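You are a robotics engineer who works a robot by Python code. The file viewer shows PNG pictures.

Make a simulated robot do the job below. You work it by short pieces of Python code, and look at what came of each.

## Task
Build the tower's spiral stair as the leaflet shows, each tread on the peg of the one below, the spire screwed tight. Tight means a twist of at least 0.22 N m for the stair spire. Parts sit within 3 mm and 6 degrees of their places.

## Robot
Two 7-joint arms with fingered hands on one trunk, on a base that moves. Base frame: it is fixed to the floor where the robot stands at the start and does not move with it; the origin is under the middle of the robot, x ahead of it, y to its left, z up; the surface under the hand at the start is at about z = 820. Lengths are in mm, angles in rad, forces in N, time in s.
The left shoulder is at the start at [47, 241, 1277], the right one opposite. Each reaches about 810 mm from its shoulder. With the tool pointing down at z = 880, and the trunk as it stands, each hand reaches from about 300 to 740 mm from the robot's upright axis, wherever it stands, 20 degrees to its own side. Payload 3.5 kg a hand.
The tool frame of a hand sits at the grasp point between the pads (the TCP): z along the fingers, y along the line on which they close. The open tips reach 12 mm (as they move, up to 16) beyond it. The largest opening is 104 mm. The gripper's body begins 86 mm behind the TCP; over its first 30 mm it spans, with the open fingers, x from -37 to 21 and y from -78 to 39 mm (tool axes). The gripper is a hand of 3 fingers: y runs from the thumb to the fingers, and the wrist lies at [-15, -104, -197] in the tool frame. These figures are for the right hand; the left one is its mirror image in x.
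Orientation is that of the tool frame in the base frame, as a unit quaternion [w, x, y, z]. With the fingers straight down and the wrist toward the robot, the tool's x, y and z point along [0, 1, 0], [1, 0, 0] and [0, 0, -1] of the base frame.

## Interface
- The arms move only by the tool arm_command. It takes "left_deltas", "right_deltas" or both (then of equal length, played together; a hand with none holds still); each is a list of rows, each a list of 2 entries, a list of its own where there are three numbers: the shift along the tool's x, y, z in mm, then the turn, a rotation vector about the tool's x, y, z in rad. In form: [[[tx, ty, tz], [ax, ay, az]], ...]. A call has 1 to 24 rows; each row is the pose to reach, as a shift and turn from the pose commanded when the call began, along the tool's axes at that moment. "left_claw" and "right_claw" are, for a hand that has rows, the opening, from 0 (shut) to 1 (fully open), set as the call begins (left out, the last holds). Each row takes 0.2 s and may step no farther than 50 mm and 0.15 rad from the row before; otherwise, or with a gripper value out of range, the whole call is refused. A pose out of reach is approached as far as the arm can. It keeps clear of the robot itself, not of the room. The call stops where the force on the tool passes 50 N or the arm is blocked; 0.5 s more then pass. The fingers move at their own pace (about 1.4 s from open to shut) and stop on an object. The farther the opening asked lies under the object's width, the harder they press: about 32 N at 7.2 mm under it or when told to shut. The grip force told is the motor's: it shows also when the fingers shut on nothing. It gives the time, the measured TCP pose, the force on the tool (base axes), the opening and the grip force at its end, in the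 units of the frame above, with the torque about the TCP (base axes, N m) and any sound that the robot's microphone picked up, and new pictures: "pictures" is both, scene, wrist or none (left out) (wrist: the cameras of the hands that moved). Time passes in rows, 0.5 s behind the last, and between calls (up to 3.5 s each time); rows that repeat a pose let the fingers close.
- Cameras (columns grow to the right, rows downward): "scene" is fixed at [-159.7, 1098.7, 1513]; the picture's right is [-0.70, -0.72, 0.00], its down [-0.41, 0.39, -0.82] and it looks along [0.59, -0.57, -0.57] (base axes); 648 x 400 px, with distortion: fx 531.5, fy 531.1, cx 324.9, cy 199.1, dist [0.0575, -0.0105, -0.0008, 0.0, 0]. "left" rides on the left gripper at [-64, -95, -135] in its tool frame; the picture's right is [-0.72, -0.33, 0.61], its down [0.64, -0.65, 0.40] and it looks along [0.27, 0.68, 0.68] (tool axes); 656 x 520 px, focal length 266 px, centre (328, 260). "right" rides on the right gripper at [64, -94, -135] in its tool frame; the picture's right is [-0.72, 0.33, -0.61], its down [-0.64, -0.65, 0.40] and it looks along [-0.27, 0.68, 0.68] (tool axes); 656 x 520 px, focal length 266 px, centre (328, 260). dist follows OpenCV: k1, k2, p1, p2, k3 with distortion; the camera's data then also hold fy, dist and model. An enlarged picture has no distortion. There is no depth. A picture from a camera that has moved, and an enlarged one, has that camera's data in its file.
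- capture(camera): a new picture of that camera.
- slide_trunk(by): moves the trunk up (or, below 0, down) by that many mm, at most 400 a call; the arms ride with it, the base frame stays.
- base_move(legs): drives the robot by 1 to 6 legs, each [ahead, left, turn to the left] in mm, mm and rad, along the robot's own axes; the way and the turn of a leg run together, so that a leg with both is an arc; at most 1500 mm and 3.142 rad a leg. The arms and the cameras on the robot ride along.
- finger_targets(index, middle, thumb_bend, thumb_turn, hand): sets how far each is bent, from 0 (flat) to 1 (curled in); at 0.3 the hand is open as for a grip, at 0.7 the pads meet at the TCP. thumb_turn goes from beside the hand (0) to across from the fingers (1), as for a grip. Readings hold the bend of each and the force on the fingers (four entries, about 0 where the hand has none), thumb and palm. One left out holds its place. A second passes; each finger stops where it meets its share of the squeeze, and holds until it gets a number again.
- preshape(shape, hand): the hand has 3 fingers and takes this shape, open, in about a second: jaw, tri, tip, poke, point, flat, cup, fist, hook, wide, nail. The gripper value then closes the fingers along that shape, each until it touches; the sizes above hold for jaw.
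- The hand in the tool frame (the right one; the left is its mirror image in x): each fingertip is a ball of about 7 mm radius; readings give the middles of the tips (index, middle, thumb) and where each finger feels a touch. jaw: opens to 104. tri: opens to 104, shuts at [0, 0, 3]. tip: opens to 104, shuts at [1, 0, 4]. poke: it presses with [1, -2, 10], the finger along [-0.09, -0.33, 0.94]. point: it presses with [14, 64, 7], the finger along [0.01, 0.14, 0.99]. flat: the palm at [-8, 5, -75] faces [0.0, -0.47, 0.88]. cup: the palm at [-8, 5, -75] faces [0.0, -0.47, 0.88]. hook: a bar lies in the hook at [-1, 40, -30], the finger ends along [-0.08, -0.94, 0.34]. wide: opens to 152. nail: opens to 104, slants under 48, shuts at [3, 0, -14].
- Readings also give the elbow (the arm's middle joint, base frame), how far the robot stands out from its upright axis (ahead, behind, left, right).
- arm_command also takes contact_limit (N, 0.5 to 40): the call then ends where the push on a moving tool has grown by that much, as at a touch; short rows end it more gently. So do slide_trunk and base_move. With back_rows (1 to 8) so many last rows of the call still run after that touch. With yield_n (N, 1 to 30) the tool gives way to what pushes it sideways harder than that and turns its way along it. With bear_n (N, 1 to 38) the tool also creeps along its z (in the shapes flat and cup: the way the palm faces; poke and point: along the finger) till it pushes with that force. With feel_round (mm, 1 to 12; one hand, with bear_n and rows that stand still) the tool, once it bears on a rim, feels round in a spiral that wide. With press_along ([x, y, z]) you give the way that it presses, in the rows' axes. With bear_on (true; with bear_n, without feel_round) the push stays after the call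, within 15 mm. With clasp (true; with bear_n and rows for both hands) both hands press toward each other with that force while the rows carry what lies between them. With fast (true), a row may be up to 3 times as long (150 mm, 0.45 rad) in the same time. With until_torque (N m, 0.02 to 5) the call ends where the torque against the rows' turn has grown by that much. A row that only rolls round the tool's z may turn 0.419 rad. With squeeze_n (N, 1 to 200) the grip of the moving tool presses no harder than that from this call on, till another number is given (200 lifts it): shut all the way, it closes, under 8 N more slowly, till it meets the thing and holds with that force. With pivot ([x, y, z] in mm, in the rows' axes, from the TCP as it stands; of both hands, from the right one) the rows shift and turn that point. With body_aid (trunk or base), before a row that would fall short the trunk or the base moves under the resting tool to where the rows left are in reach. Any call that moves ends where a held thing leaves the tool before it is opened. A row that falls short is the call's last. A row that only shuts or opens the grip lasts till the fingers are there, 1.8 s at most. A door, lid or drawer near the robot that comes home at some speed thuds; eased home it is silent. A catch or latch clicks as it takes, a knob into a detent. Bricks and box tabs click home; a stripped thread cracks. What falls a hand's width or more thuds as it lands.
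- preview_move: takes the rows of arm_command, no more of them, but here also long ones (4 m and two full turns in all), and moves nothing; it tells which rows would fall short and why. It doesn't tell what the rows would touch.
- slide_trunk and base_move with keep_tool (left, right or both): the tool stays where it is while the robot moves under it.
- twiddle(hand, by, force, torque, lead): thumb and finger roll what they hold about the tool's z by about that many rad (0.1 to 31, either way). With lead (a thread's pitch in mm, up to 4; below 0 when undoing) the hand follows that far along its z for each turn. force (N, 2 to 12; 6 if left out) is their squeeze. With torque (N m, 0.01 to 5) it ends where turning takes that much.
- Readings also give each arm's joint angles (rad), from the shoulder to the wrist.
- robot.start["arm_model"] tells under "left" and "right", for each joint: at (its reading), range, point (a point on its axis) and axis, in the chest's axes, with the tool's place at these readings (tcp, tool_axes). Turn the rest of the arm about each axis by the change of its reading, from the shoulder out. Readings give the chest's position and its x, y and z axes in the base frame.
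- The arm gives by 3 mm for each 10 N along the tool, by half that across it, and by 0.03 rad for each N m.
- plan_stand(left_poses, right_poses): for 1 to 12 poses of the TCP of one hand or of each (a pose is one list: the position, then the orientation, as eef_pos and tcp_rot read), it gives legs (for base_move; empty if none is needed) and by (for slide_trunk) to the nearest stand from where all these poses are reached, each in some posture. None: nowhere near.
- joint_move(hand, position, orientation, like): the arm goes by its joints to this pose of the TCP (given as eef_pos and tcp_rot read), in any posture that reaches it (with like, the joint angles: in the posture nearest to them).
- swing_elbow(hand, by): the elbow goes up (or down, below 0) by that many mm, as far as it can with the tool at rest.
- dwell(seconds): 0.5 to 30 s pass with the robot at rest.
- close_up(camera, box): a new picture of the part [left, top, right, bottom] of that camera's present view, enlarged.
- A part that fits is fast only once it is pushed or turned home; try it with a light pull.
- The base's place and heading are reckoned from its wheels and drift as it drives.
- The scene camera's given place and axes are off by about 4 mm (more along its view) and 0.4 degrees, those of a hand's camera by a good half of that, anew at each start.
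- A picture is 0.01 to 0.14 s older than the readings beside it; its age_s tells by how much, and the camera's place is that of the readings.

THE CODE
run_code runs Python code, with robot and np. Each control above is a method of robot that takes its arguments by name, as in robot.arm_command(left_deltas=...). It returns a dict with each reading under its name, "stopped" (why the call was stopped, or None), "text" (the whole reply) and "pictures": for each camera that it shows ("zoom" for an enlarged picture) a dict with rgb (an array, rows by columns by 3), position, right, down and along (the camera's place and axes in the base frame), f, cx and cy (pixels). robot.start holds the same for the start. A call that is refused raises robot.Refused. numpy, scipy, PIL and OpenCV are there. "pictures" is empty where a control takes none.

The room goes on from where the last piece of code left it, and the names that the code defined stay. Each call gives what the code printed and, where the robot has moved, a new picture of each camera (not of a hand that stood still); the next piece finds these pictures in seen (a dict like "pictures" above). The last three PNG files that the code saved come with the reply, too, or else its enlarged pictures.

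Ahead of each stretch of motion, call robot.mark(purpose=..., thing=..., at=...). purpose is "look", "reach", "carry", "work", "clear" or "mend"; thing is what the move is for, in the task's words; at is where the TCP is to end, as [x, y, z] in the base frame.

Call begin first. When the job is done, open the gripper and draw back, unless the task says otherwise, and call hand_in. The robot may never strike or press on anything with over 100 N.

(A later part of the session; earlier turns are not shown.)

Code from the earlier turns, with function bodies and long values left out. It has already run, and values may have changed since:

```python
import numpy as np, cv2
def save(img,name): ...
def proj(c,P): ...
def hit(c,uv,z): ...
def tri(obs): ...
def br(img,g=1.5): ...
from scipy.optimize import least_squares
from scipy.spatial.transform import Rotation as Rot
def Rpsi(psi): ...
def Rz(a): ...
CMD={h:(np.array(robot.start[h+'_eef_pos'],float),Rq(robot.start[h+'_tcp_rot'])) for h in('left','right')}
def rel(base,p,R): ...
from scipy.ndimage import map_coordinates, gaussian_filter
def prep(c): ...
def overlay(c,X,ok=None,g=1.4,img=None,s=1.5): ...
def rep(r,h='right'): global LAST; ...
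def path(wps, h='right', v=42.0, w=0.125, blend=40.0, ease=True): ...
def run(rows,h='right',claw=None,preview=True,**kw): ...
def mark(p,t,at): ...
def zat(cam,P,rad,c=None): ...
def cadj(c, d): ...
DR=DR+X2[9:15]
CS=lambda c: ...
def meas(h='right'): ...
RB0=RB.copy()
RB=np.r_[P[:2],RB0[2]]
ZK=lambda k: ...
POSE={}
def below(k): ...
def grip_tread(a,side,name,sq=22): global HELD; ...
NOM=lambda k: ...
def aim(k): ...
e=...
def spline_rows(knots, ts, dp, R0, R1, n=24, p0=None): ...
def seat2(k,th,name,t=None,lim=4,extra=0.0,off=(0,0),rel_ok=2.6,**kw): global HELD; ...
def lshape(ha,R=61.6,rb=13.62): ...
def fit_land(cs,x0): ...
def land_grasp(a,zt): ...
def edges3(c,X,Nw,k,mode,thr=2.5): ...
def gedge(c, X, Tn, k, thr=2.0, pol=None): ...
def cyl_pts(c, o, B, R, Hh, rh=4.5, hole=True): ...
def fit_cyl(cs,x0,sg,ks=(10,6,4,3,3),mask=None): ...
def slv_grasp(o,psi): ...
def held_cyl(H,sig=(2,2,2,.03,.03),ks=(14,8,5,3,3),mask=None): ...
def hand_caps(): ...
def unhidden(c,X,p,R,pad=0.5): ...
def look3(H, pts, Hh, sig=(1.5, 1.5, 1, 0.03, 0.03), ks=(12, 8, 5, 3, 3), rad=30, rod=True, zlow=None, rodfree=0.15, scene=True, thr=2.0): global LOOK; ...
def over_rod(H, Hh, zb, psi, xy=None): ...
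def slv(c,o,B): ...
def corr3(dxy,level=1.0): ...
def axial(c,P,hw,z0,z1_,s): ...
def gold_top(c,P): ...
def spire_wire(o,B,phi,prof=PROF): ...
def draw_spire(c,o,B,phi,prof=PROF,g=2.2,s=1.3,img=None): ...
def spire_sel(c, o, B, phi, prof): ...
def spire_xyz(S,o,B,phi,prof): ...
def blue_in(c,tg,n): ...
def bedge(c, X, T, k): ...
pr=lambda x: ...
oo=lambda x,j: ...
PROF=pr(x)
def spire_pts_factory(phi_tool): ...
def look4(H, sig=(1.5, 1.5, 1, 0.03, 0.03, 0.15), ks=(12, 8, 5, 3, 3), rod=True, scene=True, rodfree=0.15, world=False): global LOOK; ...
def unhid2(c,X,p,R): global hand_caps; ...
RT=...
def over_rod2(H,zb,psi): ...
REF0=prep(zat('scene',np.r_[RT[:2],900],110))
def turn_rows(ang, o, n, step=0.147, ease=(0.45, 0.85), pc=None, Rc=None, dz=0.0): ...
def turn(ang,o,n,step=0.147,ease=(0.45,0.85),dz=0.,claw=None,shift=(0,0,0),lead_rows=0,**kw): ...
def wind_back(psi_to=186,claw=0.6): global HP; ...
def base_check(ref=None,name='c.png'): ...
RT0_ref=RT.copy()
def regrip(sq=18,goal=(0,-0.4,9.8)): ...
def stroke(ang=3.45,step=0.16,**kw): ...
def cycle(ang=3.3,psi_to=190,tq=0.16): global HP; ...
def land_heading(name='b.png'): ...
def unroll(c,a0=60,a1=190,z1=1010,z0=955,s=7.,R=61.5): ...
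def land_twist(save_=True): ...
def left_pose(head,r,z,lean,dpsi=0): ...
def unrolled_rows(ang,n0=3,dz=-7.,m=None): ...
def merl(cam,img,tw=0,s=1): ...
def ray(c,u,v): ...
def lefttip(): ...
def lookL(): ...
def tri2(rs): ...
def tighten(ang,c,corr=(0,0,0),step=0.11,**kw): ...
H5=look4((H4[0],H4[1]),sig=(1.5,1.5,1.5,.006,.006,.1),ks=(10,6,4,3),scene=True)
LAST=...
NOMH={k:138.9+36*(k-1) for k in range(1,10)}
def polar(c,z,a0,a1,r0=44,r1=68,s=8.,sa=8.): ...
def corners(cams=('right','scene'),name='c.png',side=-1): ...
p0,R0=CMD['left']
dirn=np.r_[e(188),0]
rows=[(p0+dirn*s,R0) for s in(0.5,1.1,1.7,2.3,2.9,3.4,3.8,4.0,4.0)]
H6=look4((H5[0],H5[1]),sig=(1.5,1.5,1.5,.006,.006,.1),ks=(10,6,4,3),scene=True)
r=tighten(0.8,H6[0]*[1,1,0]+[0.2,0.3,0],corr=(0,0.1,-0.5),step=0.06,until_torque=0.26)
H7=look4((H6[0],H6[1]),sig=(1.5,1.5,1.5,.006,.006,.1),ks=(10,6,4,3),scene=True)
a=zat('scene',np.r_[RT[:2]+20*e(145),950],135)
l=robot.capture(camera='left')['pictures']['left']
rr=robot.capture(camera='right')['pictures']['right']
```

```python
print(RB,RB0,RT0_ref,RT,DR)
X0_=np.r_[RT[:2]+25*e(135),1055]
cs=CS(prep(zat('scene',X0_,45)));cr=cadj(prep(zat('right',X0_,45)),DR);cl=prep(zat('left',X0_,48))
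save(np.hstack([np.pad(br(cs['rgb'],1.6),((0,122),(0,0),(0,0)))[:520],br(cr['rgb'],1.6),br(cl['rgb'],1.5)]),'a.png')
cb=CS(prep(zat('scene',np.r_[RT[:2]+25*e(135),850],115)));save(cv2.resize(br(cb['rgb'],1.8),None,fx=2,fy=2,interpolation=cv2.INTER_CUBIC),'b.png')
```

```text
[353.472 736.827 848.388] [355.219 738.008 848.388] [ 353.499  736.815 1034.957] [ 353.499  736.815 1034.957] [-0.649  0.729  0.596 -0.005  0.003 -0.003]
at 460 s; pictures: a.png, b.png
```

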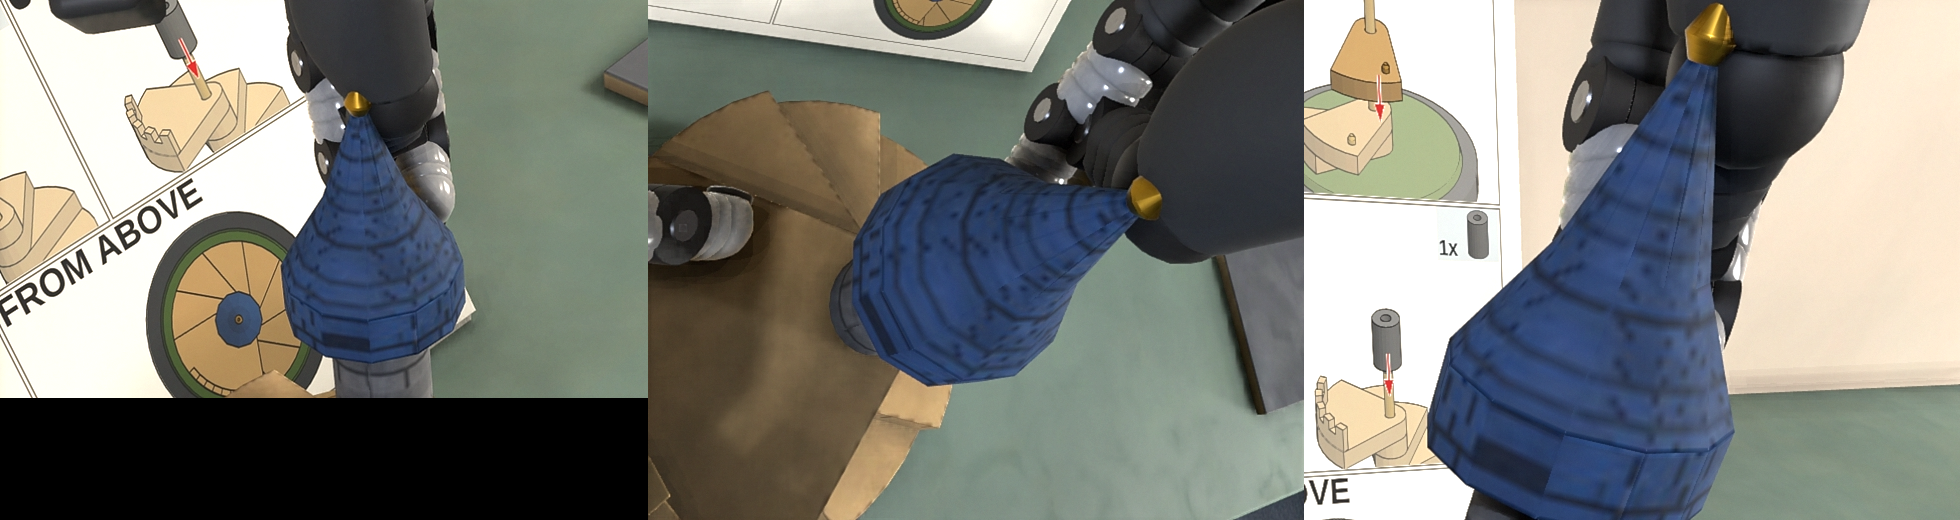

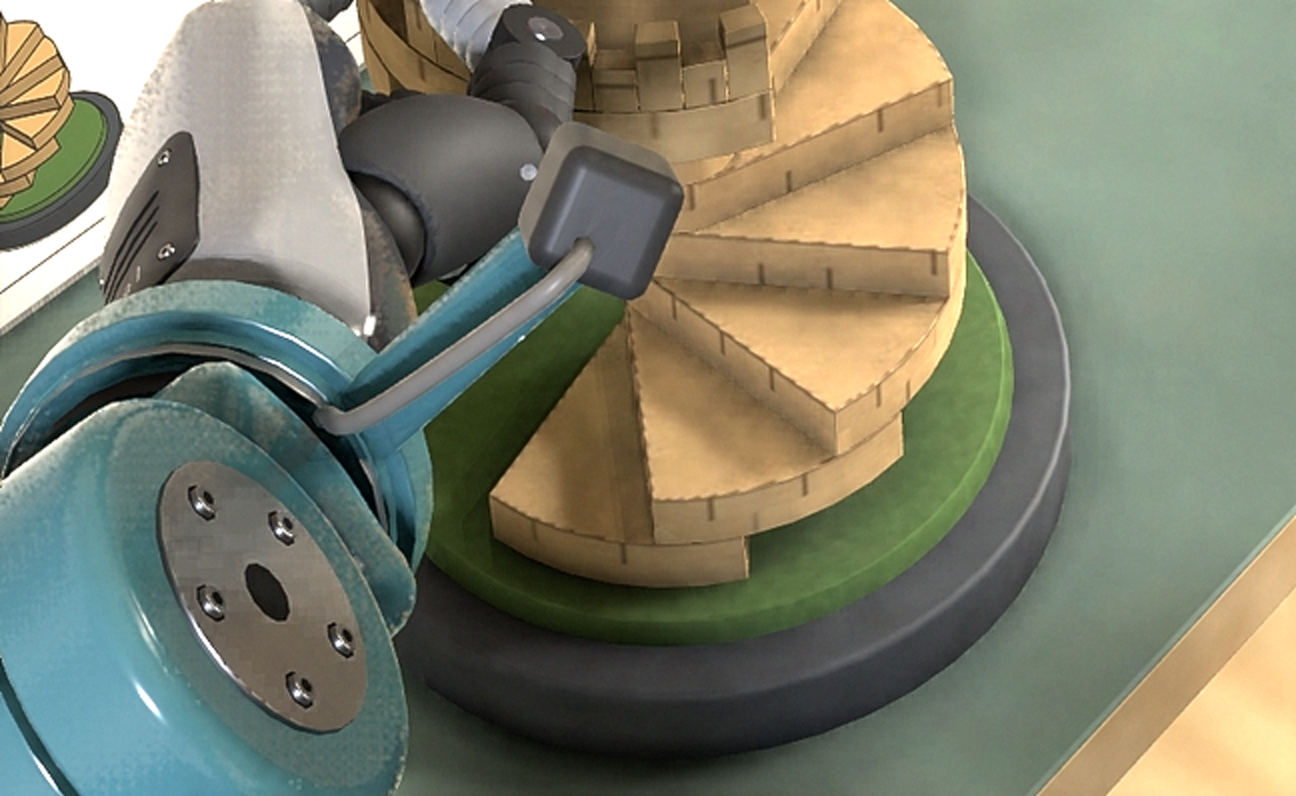

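```python
fin,er=tri([(cs,(357,104)),(cr,(1146-648,198)),(cl,(1709-1304,40))]);print('finial',fin,er, tri([(cs,(357,104)),(cr,(1146-648,198))]))
def fit_spire(o,B,cams,ks=(24,16,10,6,4,3),name='a.png',sg=(8,8,3,.1,.1,.5),hide=None):
    best=None
    for ph in(0,10,20):
        x=np.zeros(6);B0=B@Rz(np.radians(ph))
        un=lambda x:(o+x[:3],Rot.from_rotvec(x[3:6]).as_matrix()@B0)
        for k in ks:
            o1,B1=un(x);D=[]
            for c in cams:
                S=spire_sel(c,o1,B1,0,PROF);X,T=spire_xyz(S,o1,B1,0,PROF);tg,n,ok=bedge(c,X,T,k)
                if hide is not None: ok&=hide(c,X)
                D.append((c,S,tg,n,ok))
            def f(x):
                o1,B1=un(x);return np.concatenate([((proj(c,spire_xyz(S,o1,B1,0,PROF)[0])-tg)*n).sum(1)[ok] for c,S,tg,n,ok in D]+[x/np.array(sg)])
            s=least_squares(f,x,loss='soft_l1',f_scale=0.7,x_scale='jac');x=s.x
        sc_=s.cost/len(s.fun)
        if best is None or sc_<best[0]: best=(sc_,un(x),D,np.median(np.abs(s.fun)))
    _,(o1,B1),D,med=best
    ims=[overlay(c,spire_xyz(S,o1,B1,0,PROF)[0],ok,img=None,s=1.0,g=1.7) for c,S,tg,n,ok in D]
    save(np.hstack([np.pad(i,((0,522-i.shape[0]),(0,0),(0,0))) for i in ims]),name)
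    print('spire bottom',o1,'tilt',np.degrees(B1[:2,2]),'phase %.1f'%(np.degrees(np.arctan2(B1[1,0],B1[0,0]))%30),'med %.2f'%med,[int(d[4].sum()) for d in D]);return o1,B1
oS,BS=fit_spire(np.r_[fin[:2],1023.3],np.eye(3),[cs,cr])
# lowest tread's corners (top face), base's rim
c1=hit(cb,(493/2,496/2),ZK(1));c2=hit(cb,(747/2,577/2),ZK(0));c3=hit(cb,(652/2,501/2),ZK(2));c4=hit(cb,(836/2,412/2),ZK(3));c5=hit(cb,(948/2,250/2),ZK(4));c6=hit(cb,(948/2,78/2),ZK(5))
obs=[(c1,NOMH[1]-26.9),(c2,NOMH[1]+26.9),(c3,NOMH[2]-26.9),(c4,NOMH[3]-26.9),(c5,NOMH[4]-26.9),(c6,NOMH[5]-26.9)]
s=least_squares(lambda x:np.concatenate([x[:2]+61.8*e(a+x[2])-c[:2] for c,a in obs]),np.r_[RT[:2],0]);print('base',s.x,s.fun.round(1),'moved',s.x[:2]-RT[:2])
p,R=meas();print('spire in right tool',R.T@(oS-p),'finial',R.T@(oS+BS[:,2]*63.5-p))
```

```text
finial [ 332.678  750.392 1082.672] [np.float64(1.8), np.float64(1.6), np.float64(2.7)] (array([ 330.503,  751.195, 1085.289]), [np.float64(0.8), np.float64(0.8)])
spire bottom [ 331.128  749.779 1024.069] tilt [-1.01  2.15] phase 21.5 med 0.73 [55, 65]
base [334.151 748.323 -12.125] [-0.1  0.3 -0.7 -1.2  0.  -0.7  1.   0.5 -0.1  1.3 -0.2 -0.2] moved [-19.349  11.508]
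spire in right tool [  7.476 -32.25    1.479] finial [ 10.266 -34.465 -61.921]
at 460 s; pictures: a.png
```

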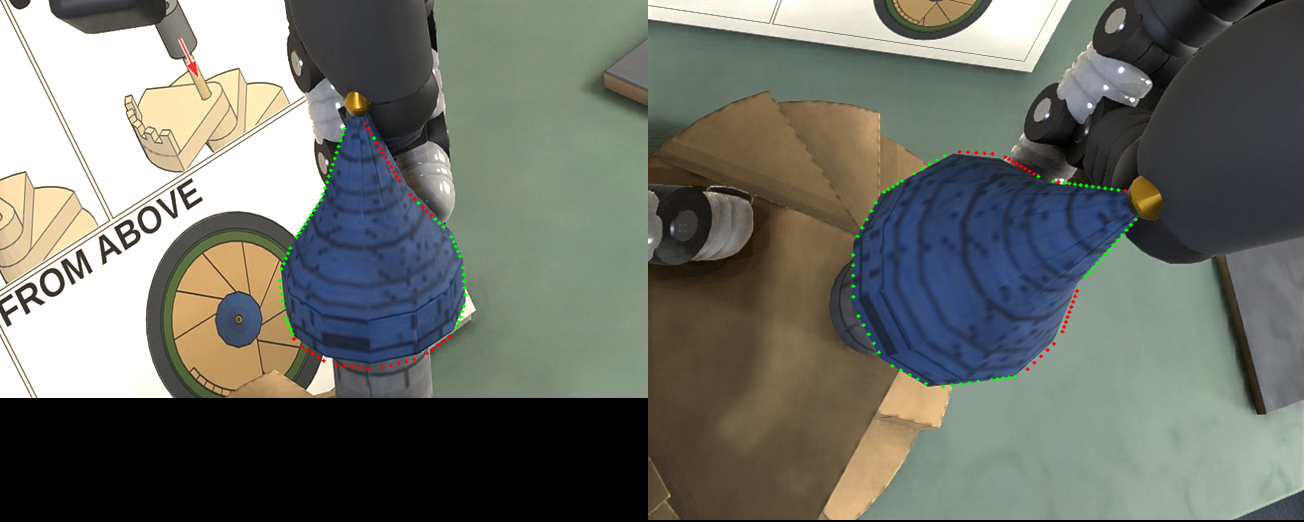

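```python
AX=np.array([332.,749.5])
a=zat('right',np.r_[AX+55*e(105),1000],45);b=zat('left',np.r_[AX+50*e(120),1000],42)
save(np.hstack([br(a['rgb'],1.9),br(b['rgb'],1.8)]),'a.png')
p,R=meas('left')
for t in LAST['left_fingertips']+[[-14,22,-20]]:
    X=p+R@np.array(t);print(X,'r %.1f head %.1f'%(np.hypot(*(X[:2]-AX)),np.degrees(np.arctan2(*(X[:2]-AX)[::-1]))))
print(R)
```

```text
[344.072 788.965 995.013] r 41.3 head 73.0
[ 272.779  849.695 1005.076] r 116.4 head 120.6
[ 310.583  808.442 1012.02 ] r 62.7 head 110.0
[ 301.909  805.221 1003.778] r 63.3 head 118.4
[[ 0.063  0.997  0.033]
 [ 0.578 -0.01  -0.816]
 [-0.814  0.07  -0.577]]
at 460 s; pictures: a.png
```

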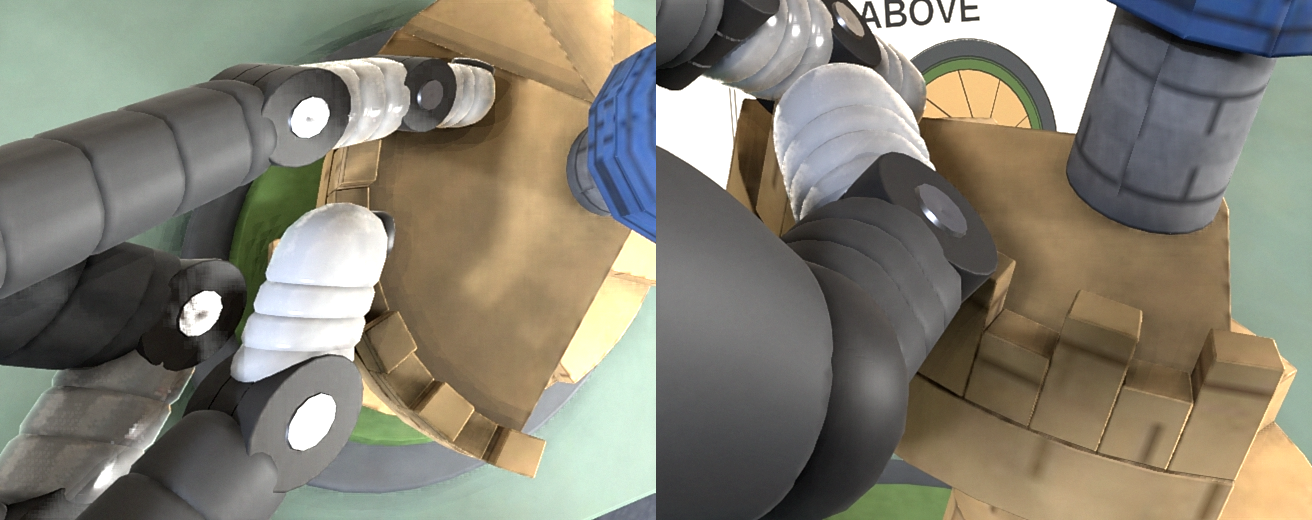

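```python
pr,Rr_=meas();pl,Rl_=meas('left')
u=Rr_@np.array([-0.62,0.58,-0.53])
sR=[1.5,3.5,6,9.5,14,20,26]
rowsR=[pr+u*s for s in sR]+[pr+u*31+[0,0,8],pr+u*33+[0,0,24],pr+u*33+[0,0,44],pr+u*33+[0,0,60],pr+u*33+[0,0,68]]
v=-Rl_[:,2]+np.array([0.1,0,0.12]);v/=np.linalg.norm(v)
sL=[1.5,4,8,13,19,26,33,40,47,53,58,60]
dR=[rel((pr,Rr_),q,Rr_) for q in rowsR];dL=[rel((pl,Rl_),pl+v*s,Rl_) for s in sL]
t=robot.preview_move(left_deltas=dL,right_deltas=dR)['text'];print(t)
if t.startswith('every row'):
    mark('mend','tower (draw both hands clear after the grip slipped)',rowsR[-1])
    r=robot.arm_command(left_deltas=dL,right_deltas=dR,pictures='both');rep(r,'left');rep(r,'right');CMD['right']=meas();CMD['left']=meas('left')
    print(r['right_finger forces'],r['right_fingertips'],r.get('right_touch'),r['right_bend'])
```

```text
every row is in reach
left fingertips at the last pose, as now bent (base frame): [[347.0, 836.0, 1034.0], [276.0, 897.0, 1045.0], [314.0, 855.0, 1051.0]]
right fingertips at the last pose, as now bent (base frame): [[357.0, 712.0, 1115.0], [355.0, 695.0, 1113.0], [376.0, 695.0, 1120.0]]
t 461.2 stop stopped in row 6 (right hand): the held thing left the tool; the commanded pose is now the measured one p [283.2 810.8 990.3] psi -0.52 z-axis [ 0.034 -0.817 -0.576] F [0.1, -0.4, 0.6] T [-0.01, 0.0, 0.01] open 0.0 grip 0.1
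    ["left joints allow a turn about the tool's z of: [3.316, -2.443]", "right joints allow a turn about the tool's z of: [0.698, -1.92]", 'stopped in row 6 (right hand): the held thing left the tool; the commanded pose is now the measured one']
t 461.2 stop stopped in row 6 (right hand): the held thing left the tool; the commanded pose is now the measured one p [ 360.58   720.993 1031.979] psi -27.39 z-axis [ 0.006  0.011 -1.   ] F [0.5, -1.0, -0.2] T [-0.01, -0.01, -0.01] open 0.0 grip 17.1
    ["left joints allow a turn about the tool's z of: [3.316, -2.443]", "right joints allow a turn about the tool's z of: [0.698, -1.92]", 'stopped in row 6 (right hand): the held thing left the tool; the commanded pose is now the measured one']
[0.0, 0.0, 0.1, 0.0, 0.0, 0.1] [[3.8, -10.0, -1.5], [-9.7, -7.3, -0.9], [-0.8, 15.4, -6.4]] None [0.75, 0.74, 0.79, 1.0]
at 461 s; pictures: scene, right, left
```

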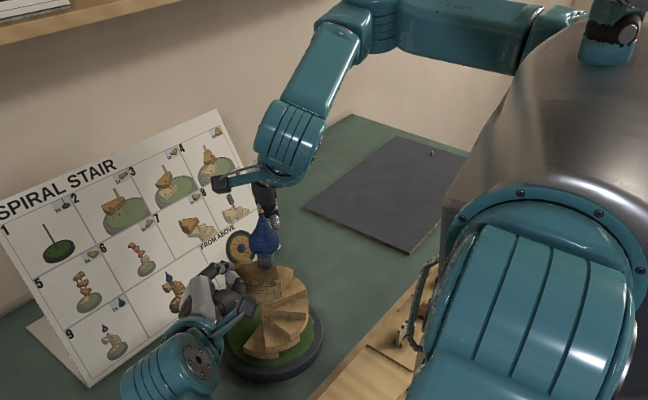

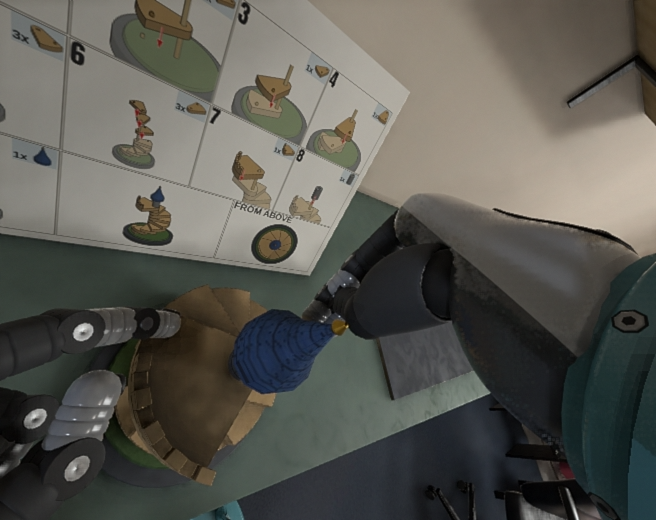

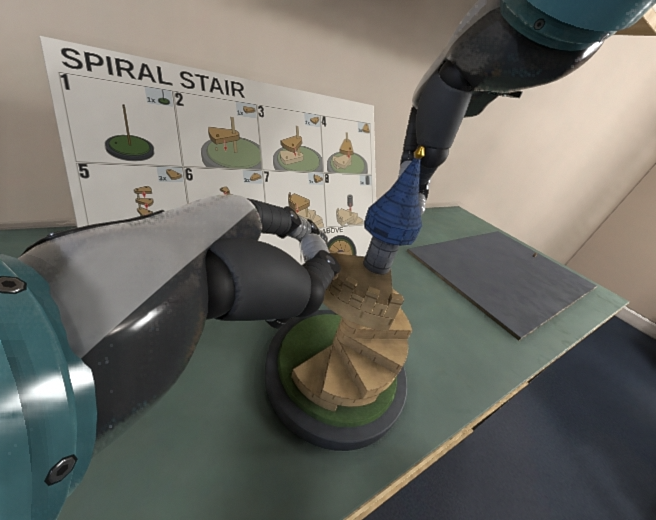

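```python
X0_=np.r_[AX,1055]
cs=CS(prep(zat('scene',X0_,45)));cr=cadj(prep(zat('right',X0_,45)),DR)
oS,BS=fit_spire(np.r_[333.5,748.5,1023.3],np.eye(3),[cs,cr],sg=(8,8,3,.03,.03,.5))
RT_OLD=RT.copy();NOMH_OLD=dict(NOMH)
RT=np.r_[334.0,748.4,RT[2]];NOMH={k:v-12 for k,v in NOMH_OLD.items()}
corners(('right','scene'),name='c.png');corners(('right','scene'),name='b.png',side=1)
```

```text
spire bottom [ 333.061  748.196 1023.161] tilt [-0.194  0.266] phase 19.8 med 0.35 [90, 86]
at 461 s; pictures: a.png, c.png, b.png
```

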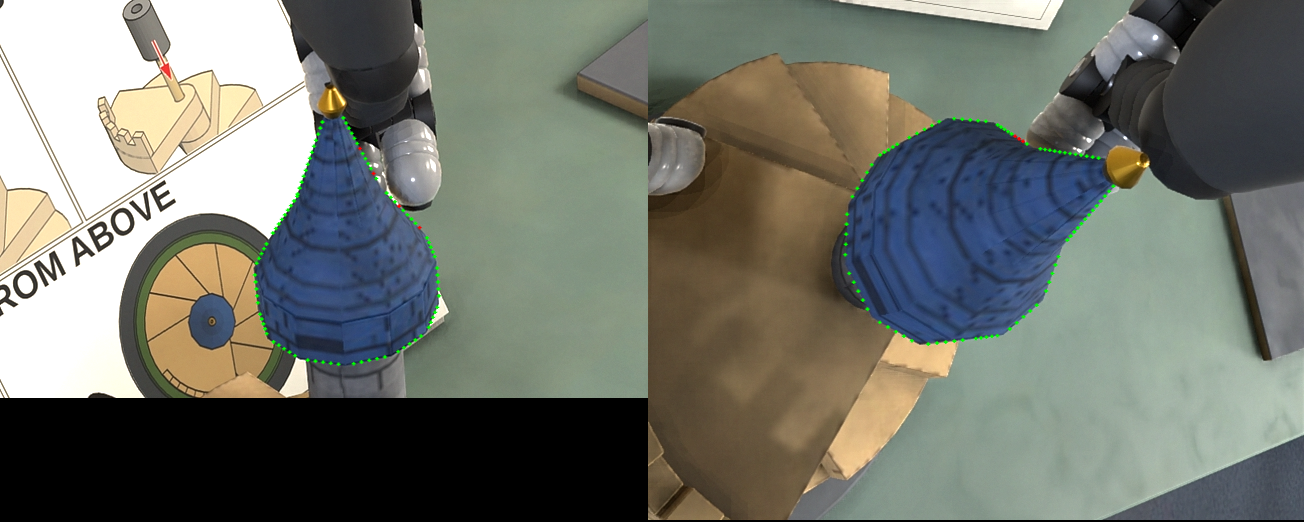

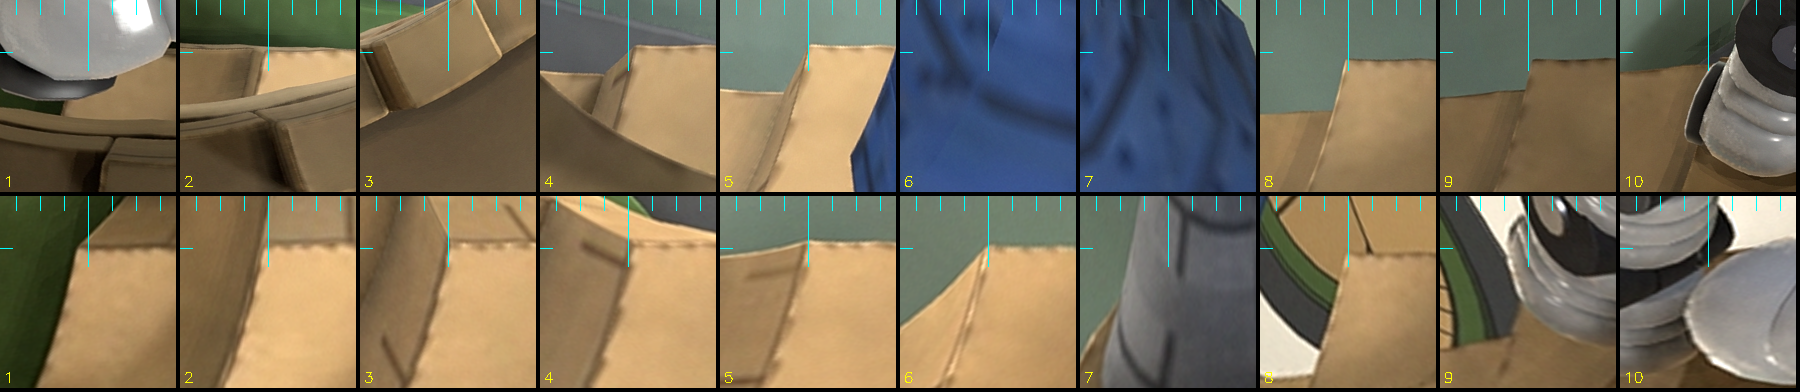

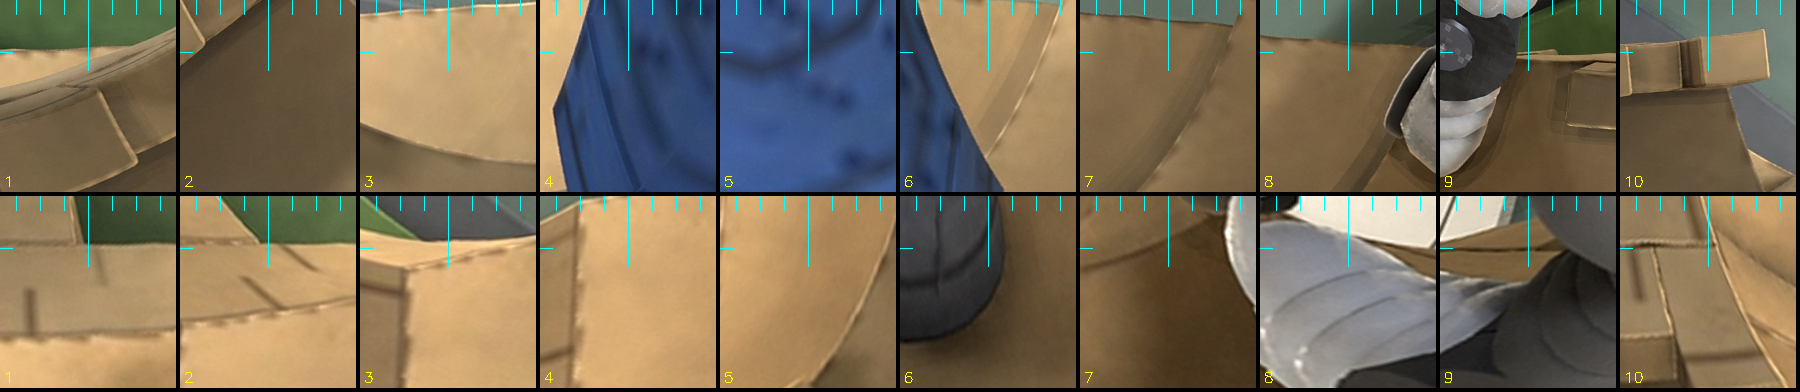

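```python
RT=np.r_[333.5,748.3,RT[2]];POSE[10]=(POSE[10][0],Rz(np.radians(-11.5))@POSE[10][1])
CMD['right']=meas();CMD['left']=meas('left');pr,Rr_=CMD['right'];pl,Rl_=CMD['left']
rowsR=path([(pr+u*10+[0,0,14],Rpsi(-21)),(np.r_[pr[:2]+u[:2]*8,1114],Rpsi(14))],v=20,w=0.11,blend=12)
n=len(rowsR);tt=np.cumsum(np.r_[0.5,np.ones(n-2),0.4]);tt/=tt[-1]
dR=[rel(CMD['right'],*q) for q in rowsR];dL=[rel(CMD['left'],pl+v*60*t_,Rl_) for t_ in tt]
t=robot.preview_move(left_deltas=dL,right_deltas=dR)['text'];print(n,t)
if t.startswith('every row'):
    mark('mend','tower (draw both hands clear after the grip slipped)',rowsR[-1][0])
    r=robot.arm_command(left_deltas=dL,right_deltas=dR);rep(r,'right')
    if not r['stopped']:
        CMD['right']=rowsR[-1];CMD['left']=(pl+v*60,Rl_)
        rows=path([(np.r_[RT[:2]+0.25*(pr[:2]-RT[:2]),1116],Rpsi(42)),(np.r_[RT[:2],1108],Rpsi(56)),(np.r_[RT[:2],1092],Rpsi(60))],v=14,w=0.11,blend=8)
        mark('reach','stair spire (regrip to test its twist)',np.r_[RT[:2],1034.5])
        r=run(rows,claw=0.66,pictures='both');print(len(rows),r['right_fingertips'],r['right_finger forces'],r['right_bend'],r['right_joint angles'])
```

```text
8 every row is in reach
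left fingertips at the last pose, as now bent (base frame): [[348.0, 848.0, 1044.0], [278.0, 908.0, 1054.0], [315.0, 867.0, 1061.0]]
right fingertips at the last pose, as now bent (base frame): [[349.0, 715.0, 1116.0], [356.0, 702.0, 1115.0], [375.0, 716.0, 1120.0]]
t 463.3 stop None p [ 360.789  716.393 1113.694] psi 14.32 z-axis [ 0.002  0.005 -1.   ] F [-1.4, 0.3, -1.1] T [-0.02, -0.02, -0.01] open 0.0 grip 26.1
    ["left joints allow a turn about the tool's z of: [3.142, -2.618]", "right joints allow a turn about the tool's z of: [2.094, -4.363]"]
t 465.8 stop None p [ 331.505  748.246 1090.872] psi 60.00 z-axis [-0.001  0.001 -1.   ] F [-0.7, -0.2, -0.1] T [0.02, 0.01, 0.01] open 68.3 grip 0.2
    ["right joints allow a turn about the tool's z of: [2.618, -3.665]"]
10 [[5.6, 40.5, 4.4], [-11.2, 41.1, 3.0], [0.5, -42.2, 2.7]] [0.0, 0.0, 0.1, 0.1, 0.0, 0.0] [0.44, 0.44, 0.44, 0.99] [1.874, 0.511, -1.763, 2.164, 1.108, -1.042, 1.119]
at 466 s; pictures: scene, right, left
```

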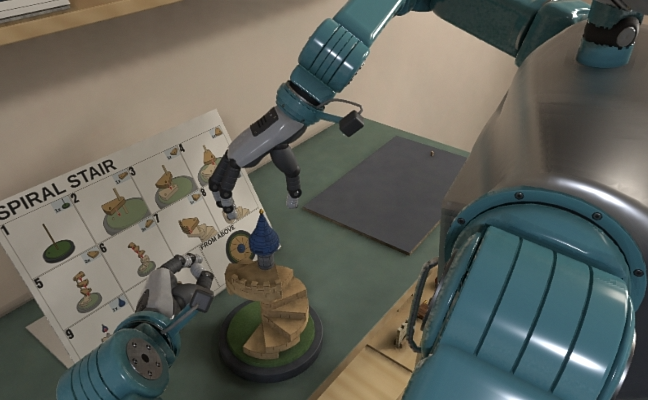

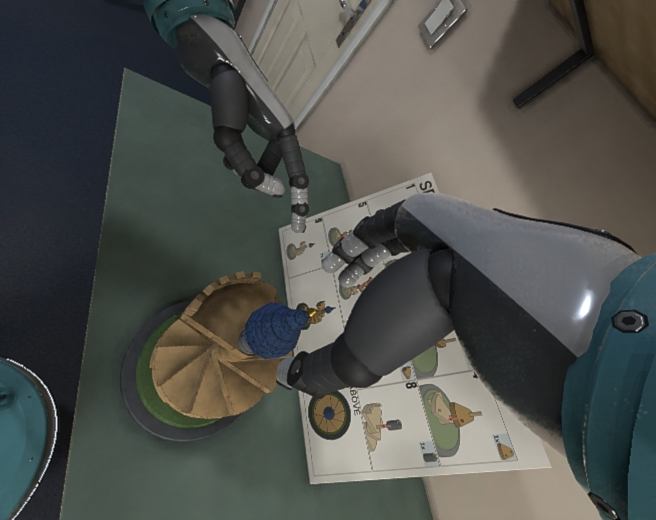

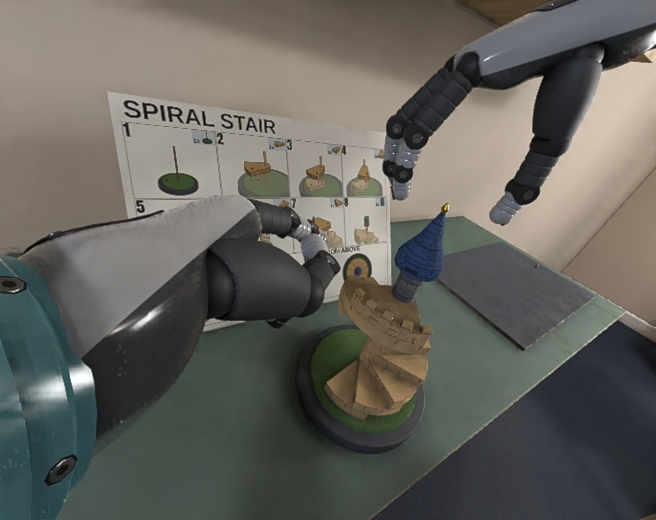

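```python
p,R=meas();B_=Rz(np.arctan2(BS[1,0],BS[0,0]))
H8=look4((R.T@(np.r_[RT[:2],1023.2]-p),R.T@B_),sig=(2,2,2,.006,.006,.1),ks=(16,10,6,4,3),scene=True,rodfree=1.0)
print(LOOK['o'],LOOK['ax'],LOOK['pt'])
corners(('right','scene'),name='c.png')
REF1=prep(zat('scene',np.r_[RT[:2],880],125))
def lawn(c,ax,z,r0,r1):
    A=np.radians(np.arange(0,360,0.25));Rr=np.arange(r0,r1,0.25);aa,rr=np.meshgrid(A,Rr)
    P=np.c_[ax[0]+(rr*np.cos(aa)).ravel(),ax[1]+(rr*np.sin(aa)).ravel(),np.full(aa.size,z)];uv=proj(c,P).reshape(len(Rr),len(A),2).astype(np.float32)
    return cv2.remap(c['rgb'],uv[...,0],uv[...,1],cv2.INTER_CUBIC)
l0=lawn(CS(REF0),RT_OLD,848.4,40,100);l1=lawn(CS(REF1),RT,848.4,40,100)
en=lambda a:np.clip(128+14*(gaussian_filter(a[...,1].astype(float),2)-gaussian_filter(a[...,1].astype(float),(6,40))),0,255).astype(np.uint8)
save(np.vstack([br(l0,2),br(l1,2),np.dstack([en(l0)]*3),np.dstack([en(l1)]*3)]),'b.png')
```

```text
in hand [-0.85   0.333 68.403] cam [ 0.775 -0.56  -0.106] rod [-0.256 -0.115  0.018 -0.505] n [84, 90, 13, 24, 9] med 0.11
BOTTOM-rod [-0.439  0.317] sd [0.348 0.605 0.316] bottom z 1023.24 tilt [ 0.112 -0.007] phase 19.7 axis at tips [-0.889  0.375 29.403]
[ 332.805  748.502 1023.241] [333.244 748.185   0.   ] [ 331.941  748.601 1091.644]
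at 466 s; pictures: a.png, c.png, b.png
```

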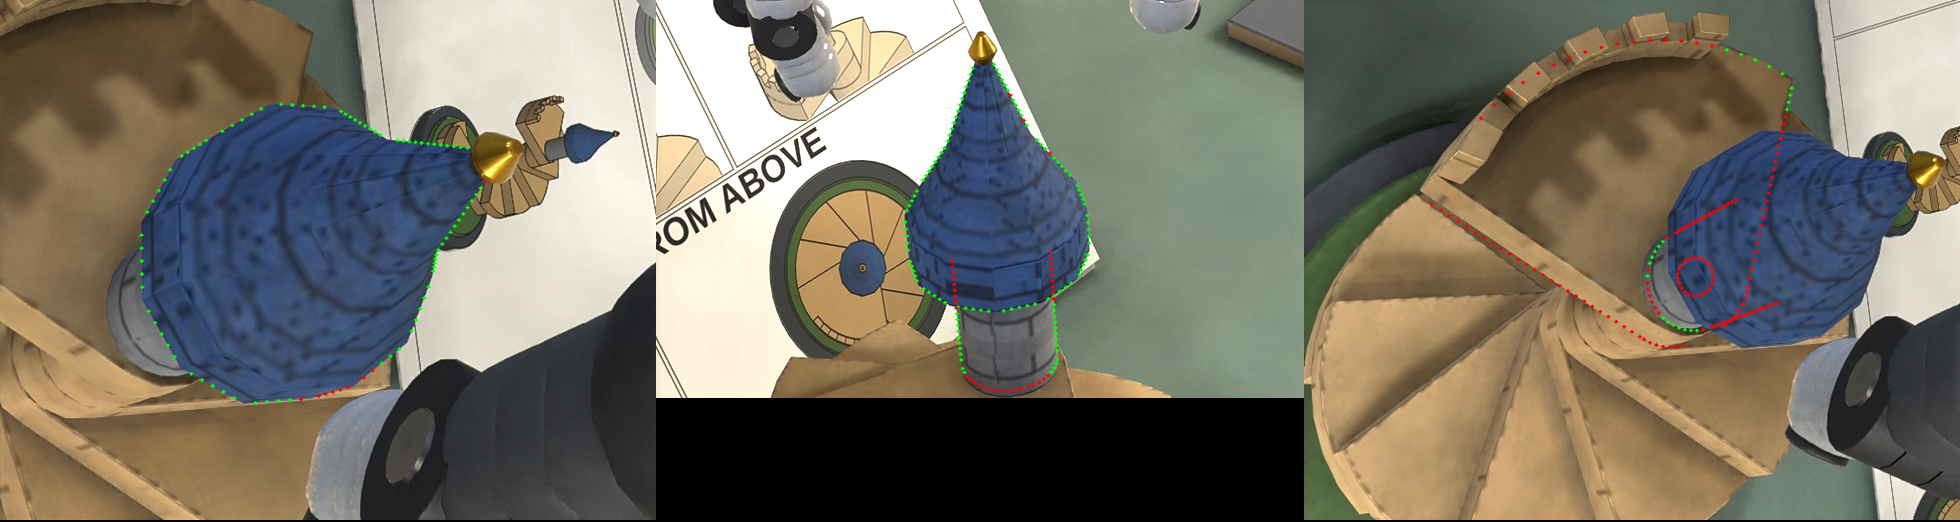

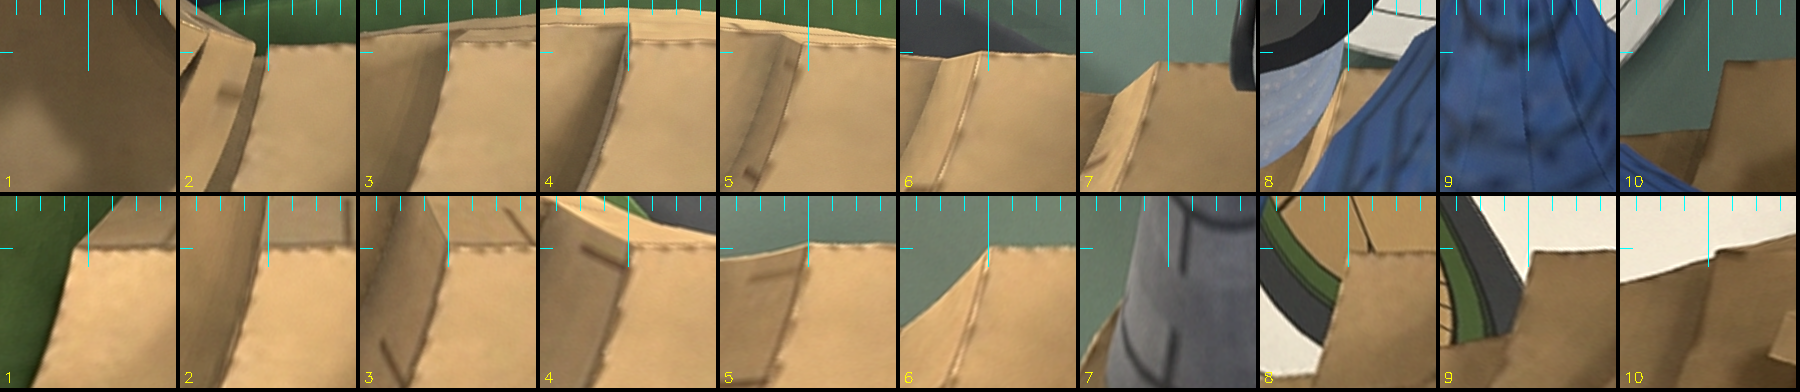

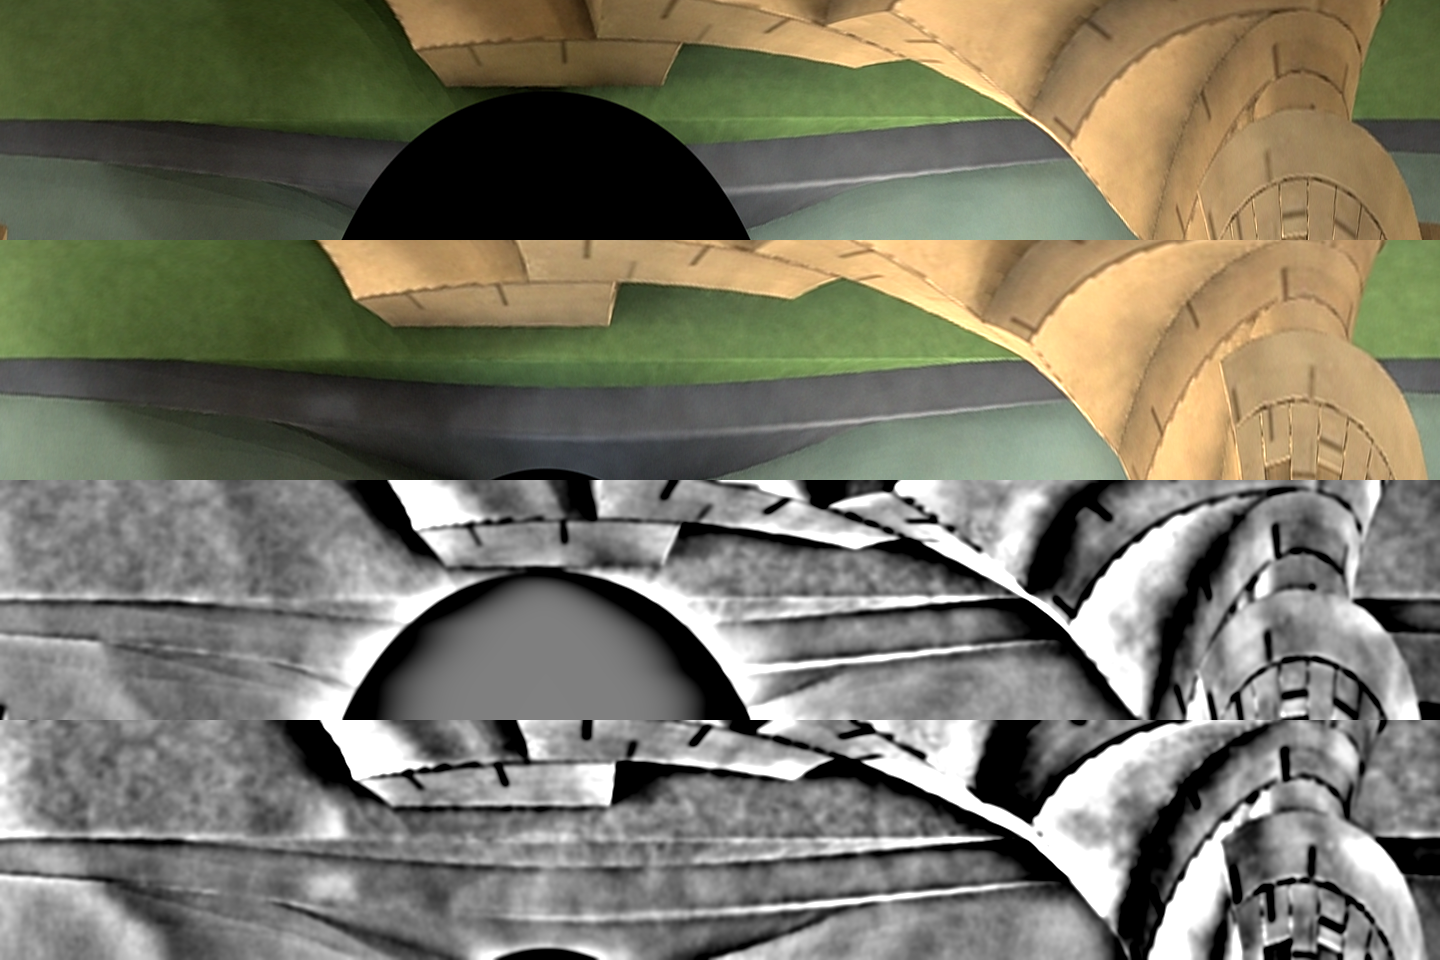

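```python
def base_turn(c1,ax1,c0=None,ax0=None):
    c0=c0 or REF0;ax0=RT_OLD if ax0 is None else ax0
    l0=lawn(CS(c0),ax0,848.4,25,68).astype(float);l1=lawn(CS(c1),ax1,848.4,25,68).astype(float)
    def tex(l):
        m=((l[...,1]>1.15*l[...,0])&(l[...,1]>1.4*l[...,2])).astype(np.uint8);m=cv2.erode(m,np.ones((15,15))).astype(float)
        g=np.log(l[...,1]+1);a=gaussian_filter(g*m,2.0)/(gaussian_filter(m,2.0)+1e-6)-gaussian_filter(g*m,8)/(gaussian_filter(m,8)+1e-6);return a*m,m
    (a,ma),(b,mb)=tex(l0),tex(l1);out=[]
    for seg in((0,360),(700,1000)):
        w=np.zeros(1440);w[seg[0]:seg[1]]=1
        sh=np.arange(-130,20);cc=np.array([(np.roll(b,-s_,1)*a*w).sum()/np.sqrt((np.roll(b,-s_,1)**2*ma*w).sum()*(a**2*np.roll(mb,-s_,1)*w).sum()+1e-12) for s_ in sh])
        out.append((sh[cc.argmax()]/4,round(cc.max(),2)))
    print('base turn',out);return out
base_turn(REF1,RT)
```

```text
base turn [(np.float64(-13.75), np.float64(0.51)), (np.float64(-14.0), np.float64(0.64))]
at 466 s; pictures: none, as the robot has not moved
```

```python
NOMH={k:v-13.9 for k,v in NOMH_OLD.items()};RT=np.r_[333.2,748.3,RT[2]]
CMD['right']=(LOOK['pt'],LOOK['Rt']);R1=Rpsi(60);goal=np.array([-0.7,-0.1,11.2]);p1=np.r_[LOOK['o'][:2],1023.2]-R1@goal
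rows=path([(p1+[0,0,25],R1),(p1,R1)],v=12,blend=6)
mark('reach','stair spire (regrip to test its twist)',p1)
r=run(rows,claw=0.56);print(len(rows),r['right_fingertips'],r['right_finger forces'])
p,R=meas();B_=Rz(np.arctan2(LOOK['B'][1,0],LOOK['B'][0,0]))
H9=look4((R.T@(np.r_[LOOK['o'][:2],1023.2]-p),R.T@B_),sig=(2,2,2,.006,.006,.1),ks=(12,8,5,3,3),scene=True,rodfree=0.5);print(LOOK['o'],LOOK['pt'])
```

```text
t 467.5 stop None p [ 329.597  748.221 1035.069] psi 59.94 z-axis [-0.     0.002 -1.   ] F [0.2, 0.2, -0.2] T [-0.02, 0.0, 0.01] open 58.0 grip 0.2
    ["right joints allow a turn about the tool's z of: [2.094, -0.524]"]
6 [[6.0, 36.6, 4.0], [-11.6, 35.5, 4.5], [0.7, -36.8, 3.4]] [0.0, 0.0, 0.0, 0.0, 0.1, 0.0]
in hand [-2.024  1.044 12.114] cam [ 0.767 -0.902 -0.182] rod [-0.623  0.588 -0.996 -0.007] n [54, 88, 30, 38, 7] med 0.10
BOTTOM-rod [-0.456  0.151] sd [0.673 0.292 0.264] bottom z 1023.97 tilt [ 0.068 -0.056] phase 19.5 axis at tips [ -2.021   1.127 -26.886]
[ 332.121  749.039 1023.972] [ 329.848  749.112 1036.086]
at 467 s; pictures: scene, right, a.png
```

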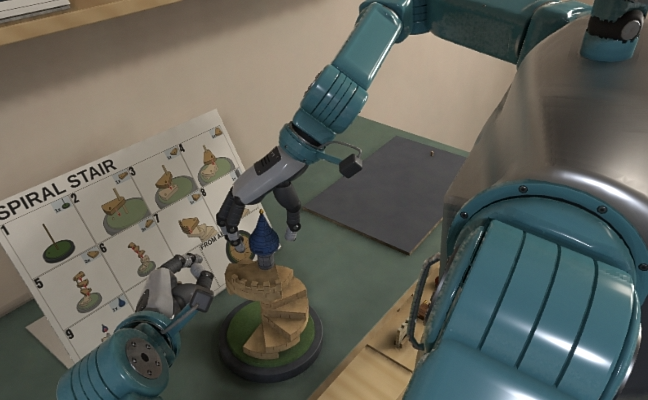

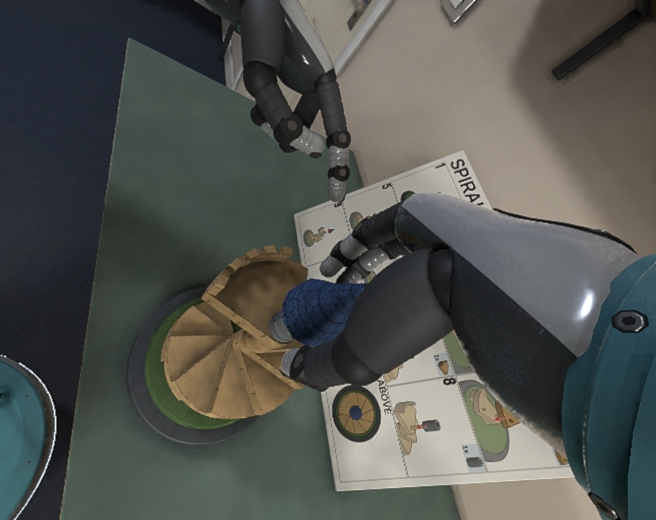

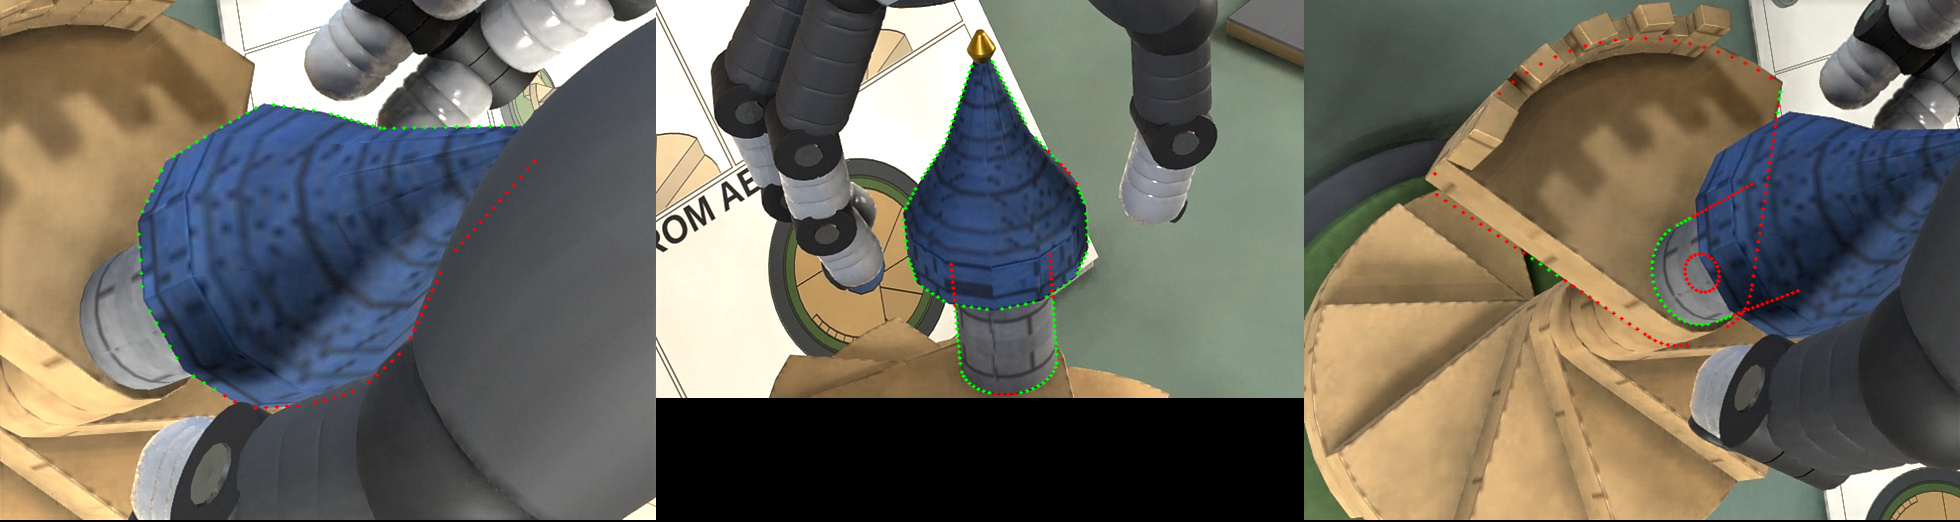

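```python
d=[[[-0.9,0.7,0.9],[0,0,0]]]+[[[-1.3,1.0,1.3],[0,0,0]]]*5
r=robot.arm_command(right_deltas=d,right_claw=0.24,squeeze_n=26);rep(r,'right');CMD['right']=meas()
print(r['right_finger forces'],r['right_fingertips'],r.get('right_touch'),r.get('right_mean force'))
```

```text
t 469.2 stop None p [ 333.49   748.759 1033.23 ] psi 59.87 z-axis [ 0.002  0.006 -1.   ] F [-1.3, 0.6, -0.2] T [0.15, -0.11, 0.0] open 33.3 grip 25.6
    ["right joints allow a turn about the tool's z of: [2.094, -0.524]"]
[16.0, 9.1, 0.0, 0.1, 25.0, 0.0] [[5.9, 24.1, 3.5], [-11.3, 22.5, 3.7], [0.7, -26.0, 2.6]] [[6.7, 20.9, 4.0], [-7.5, 19.6, 4.4], [-0.5, -21.9, -0.3]] [-0.86, 0.52, 0.24]
at 469 s; pictures: scene, right
```

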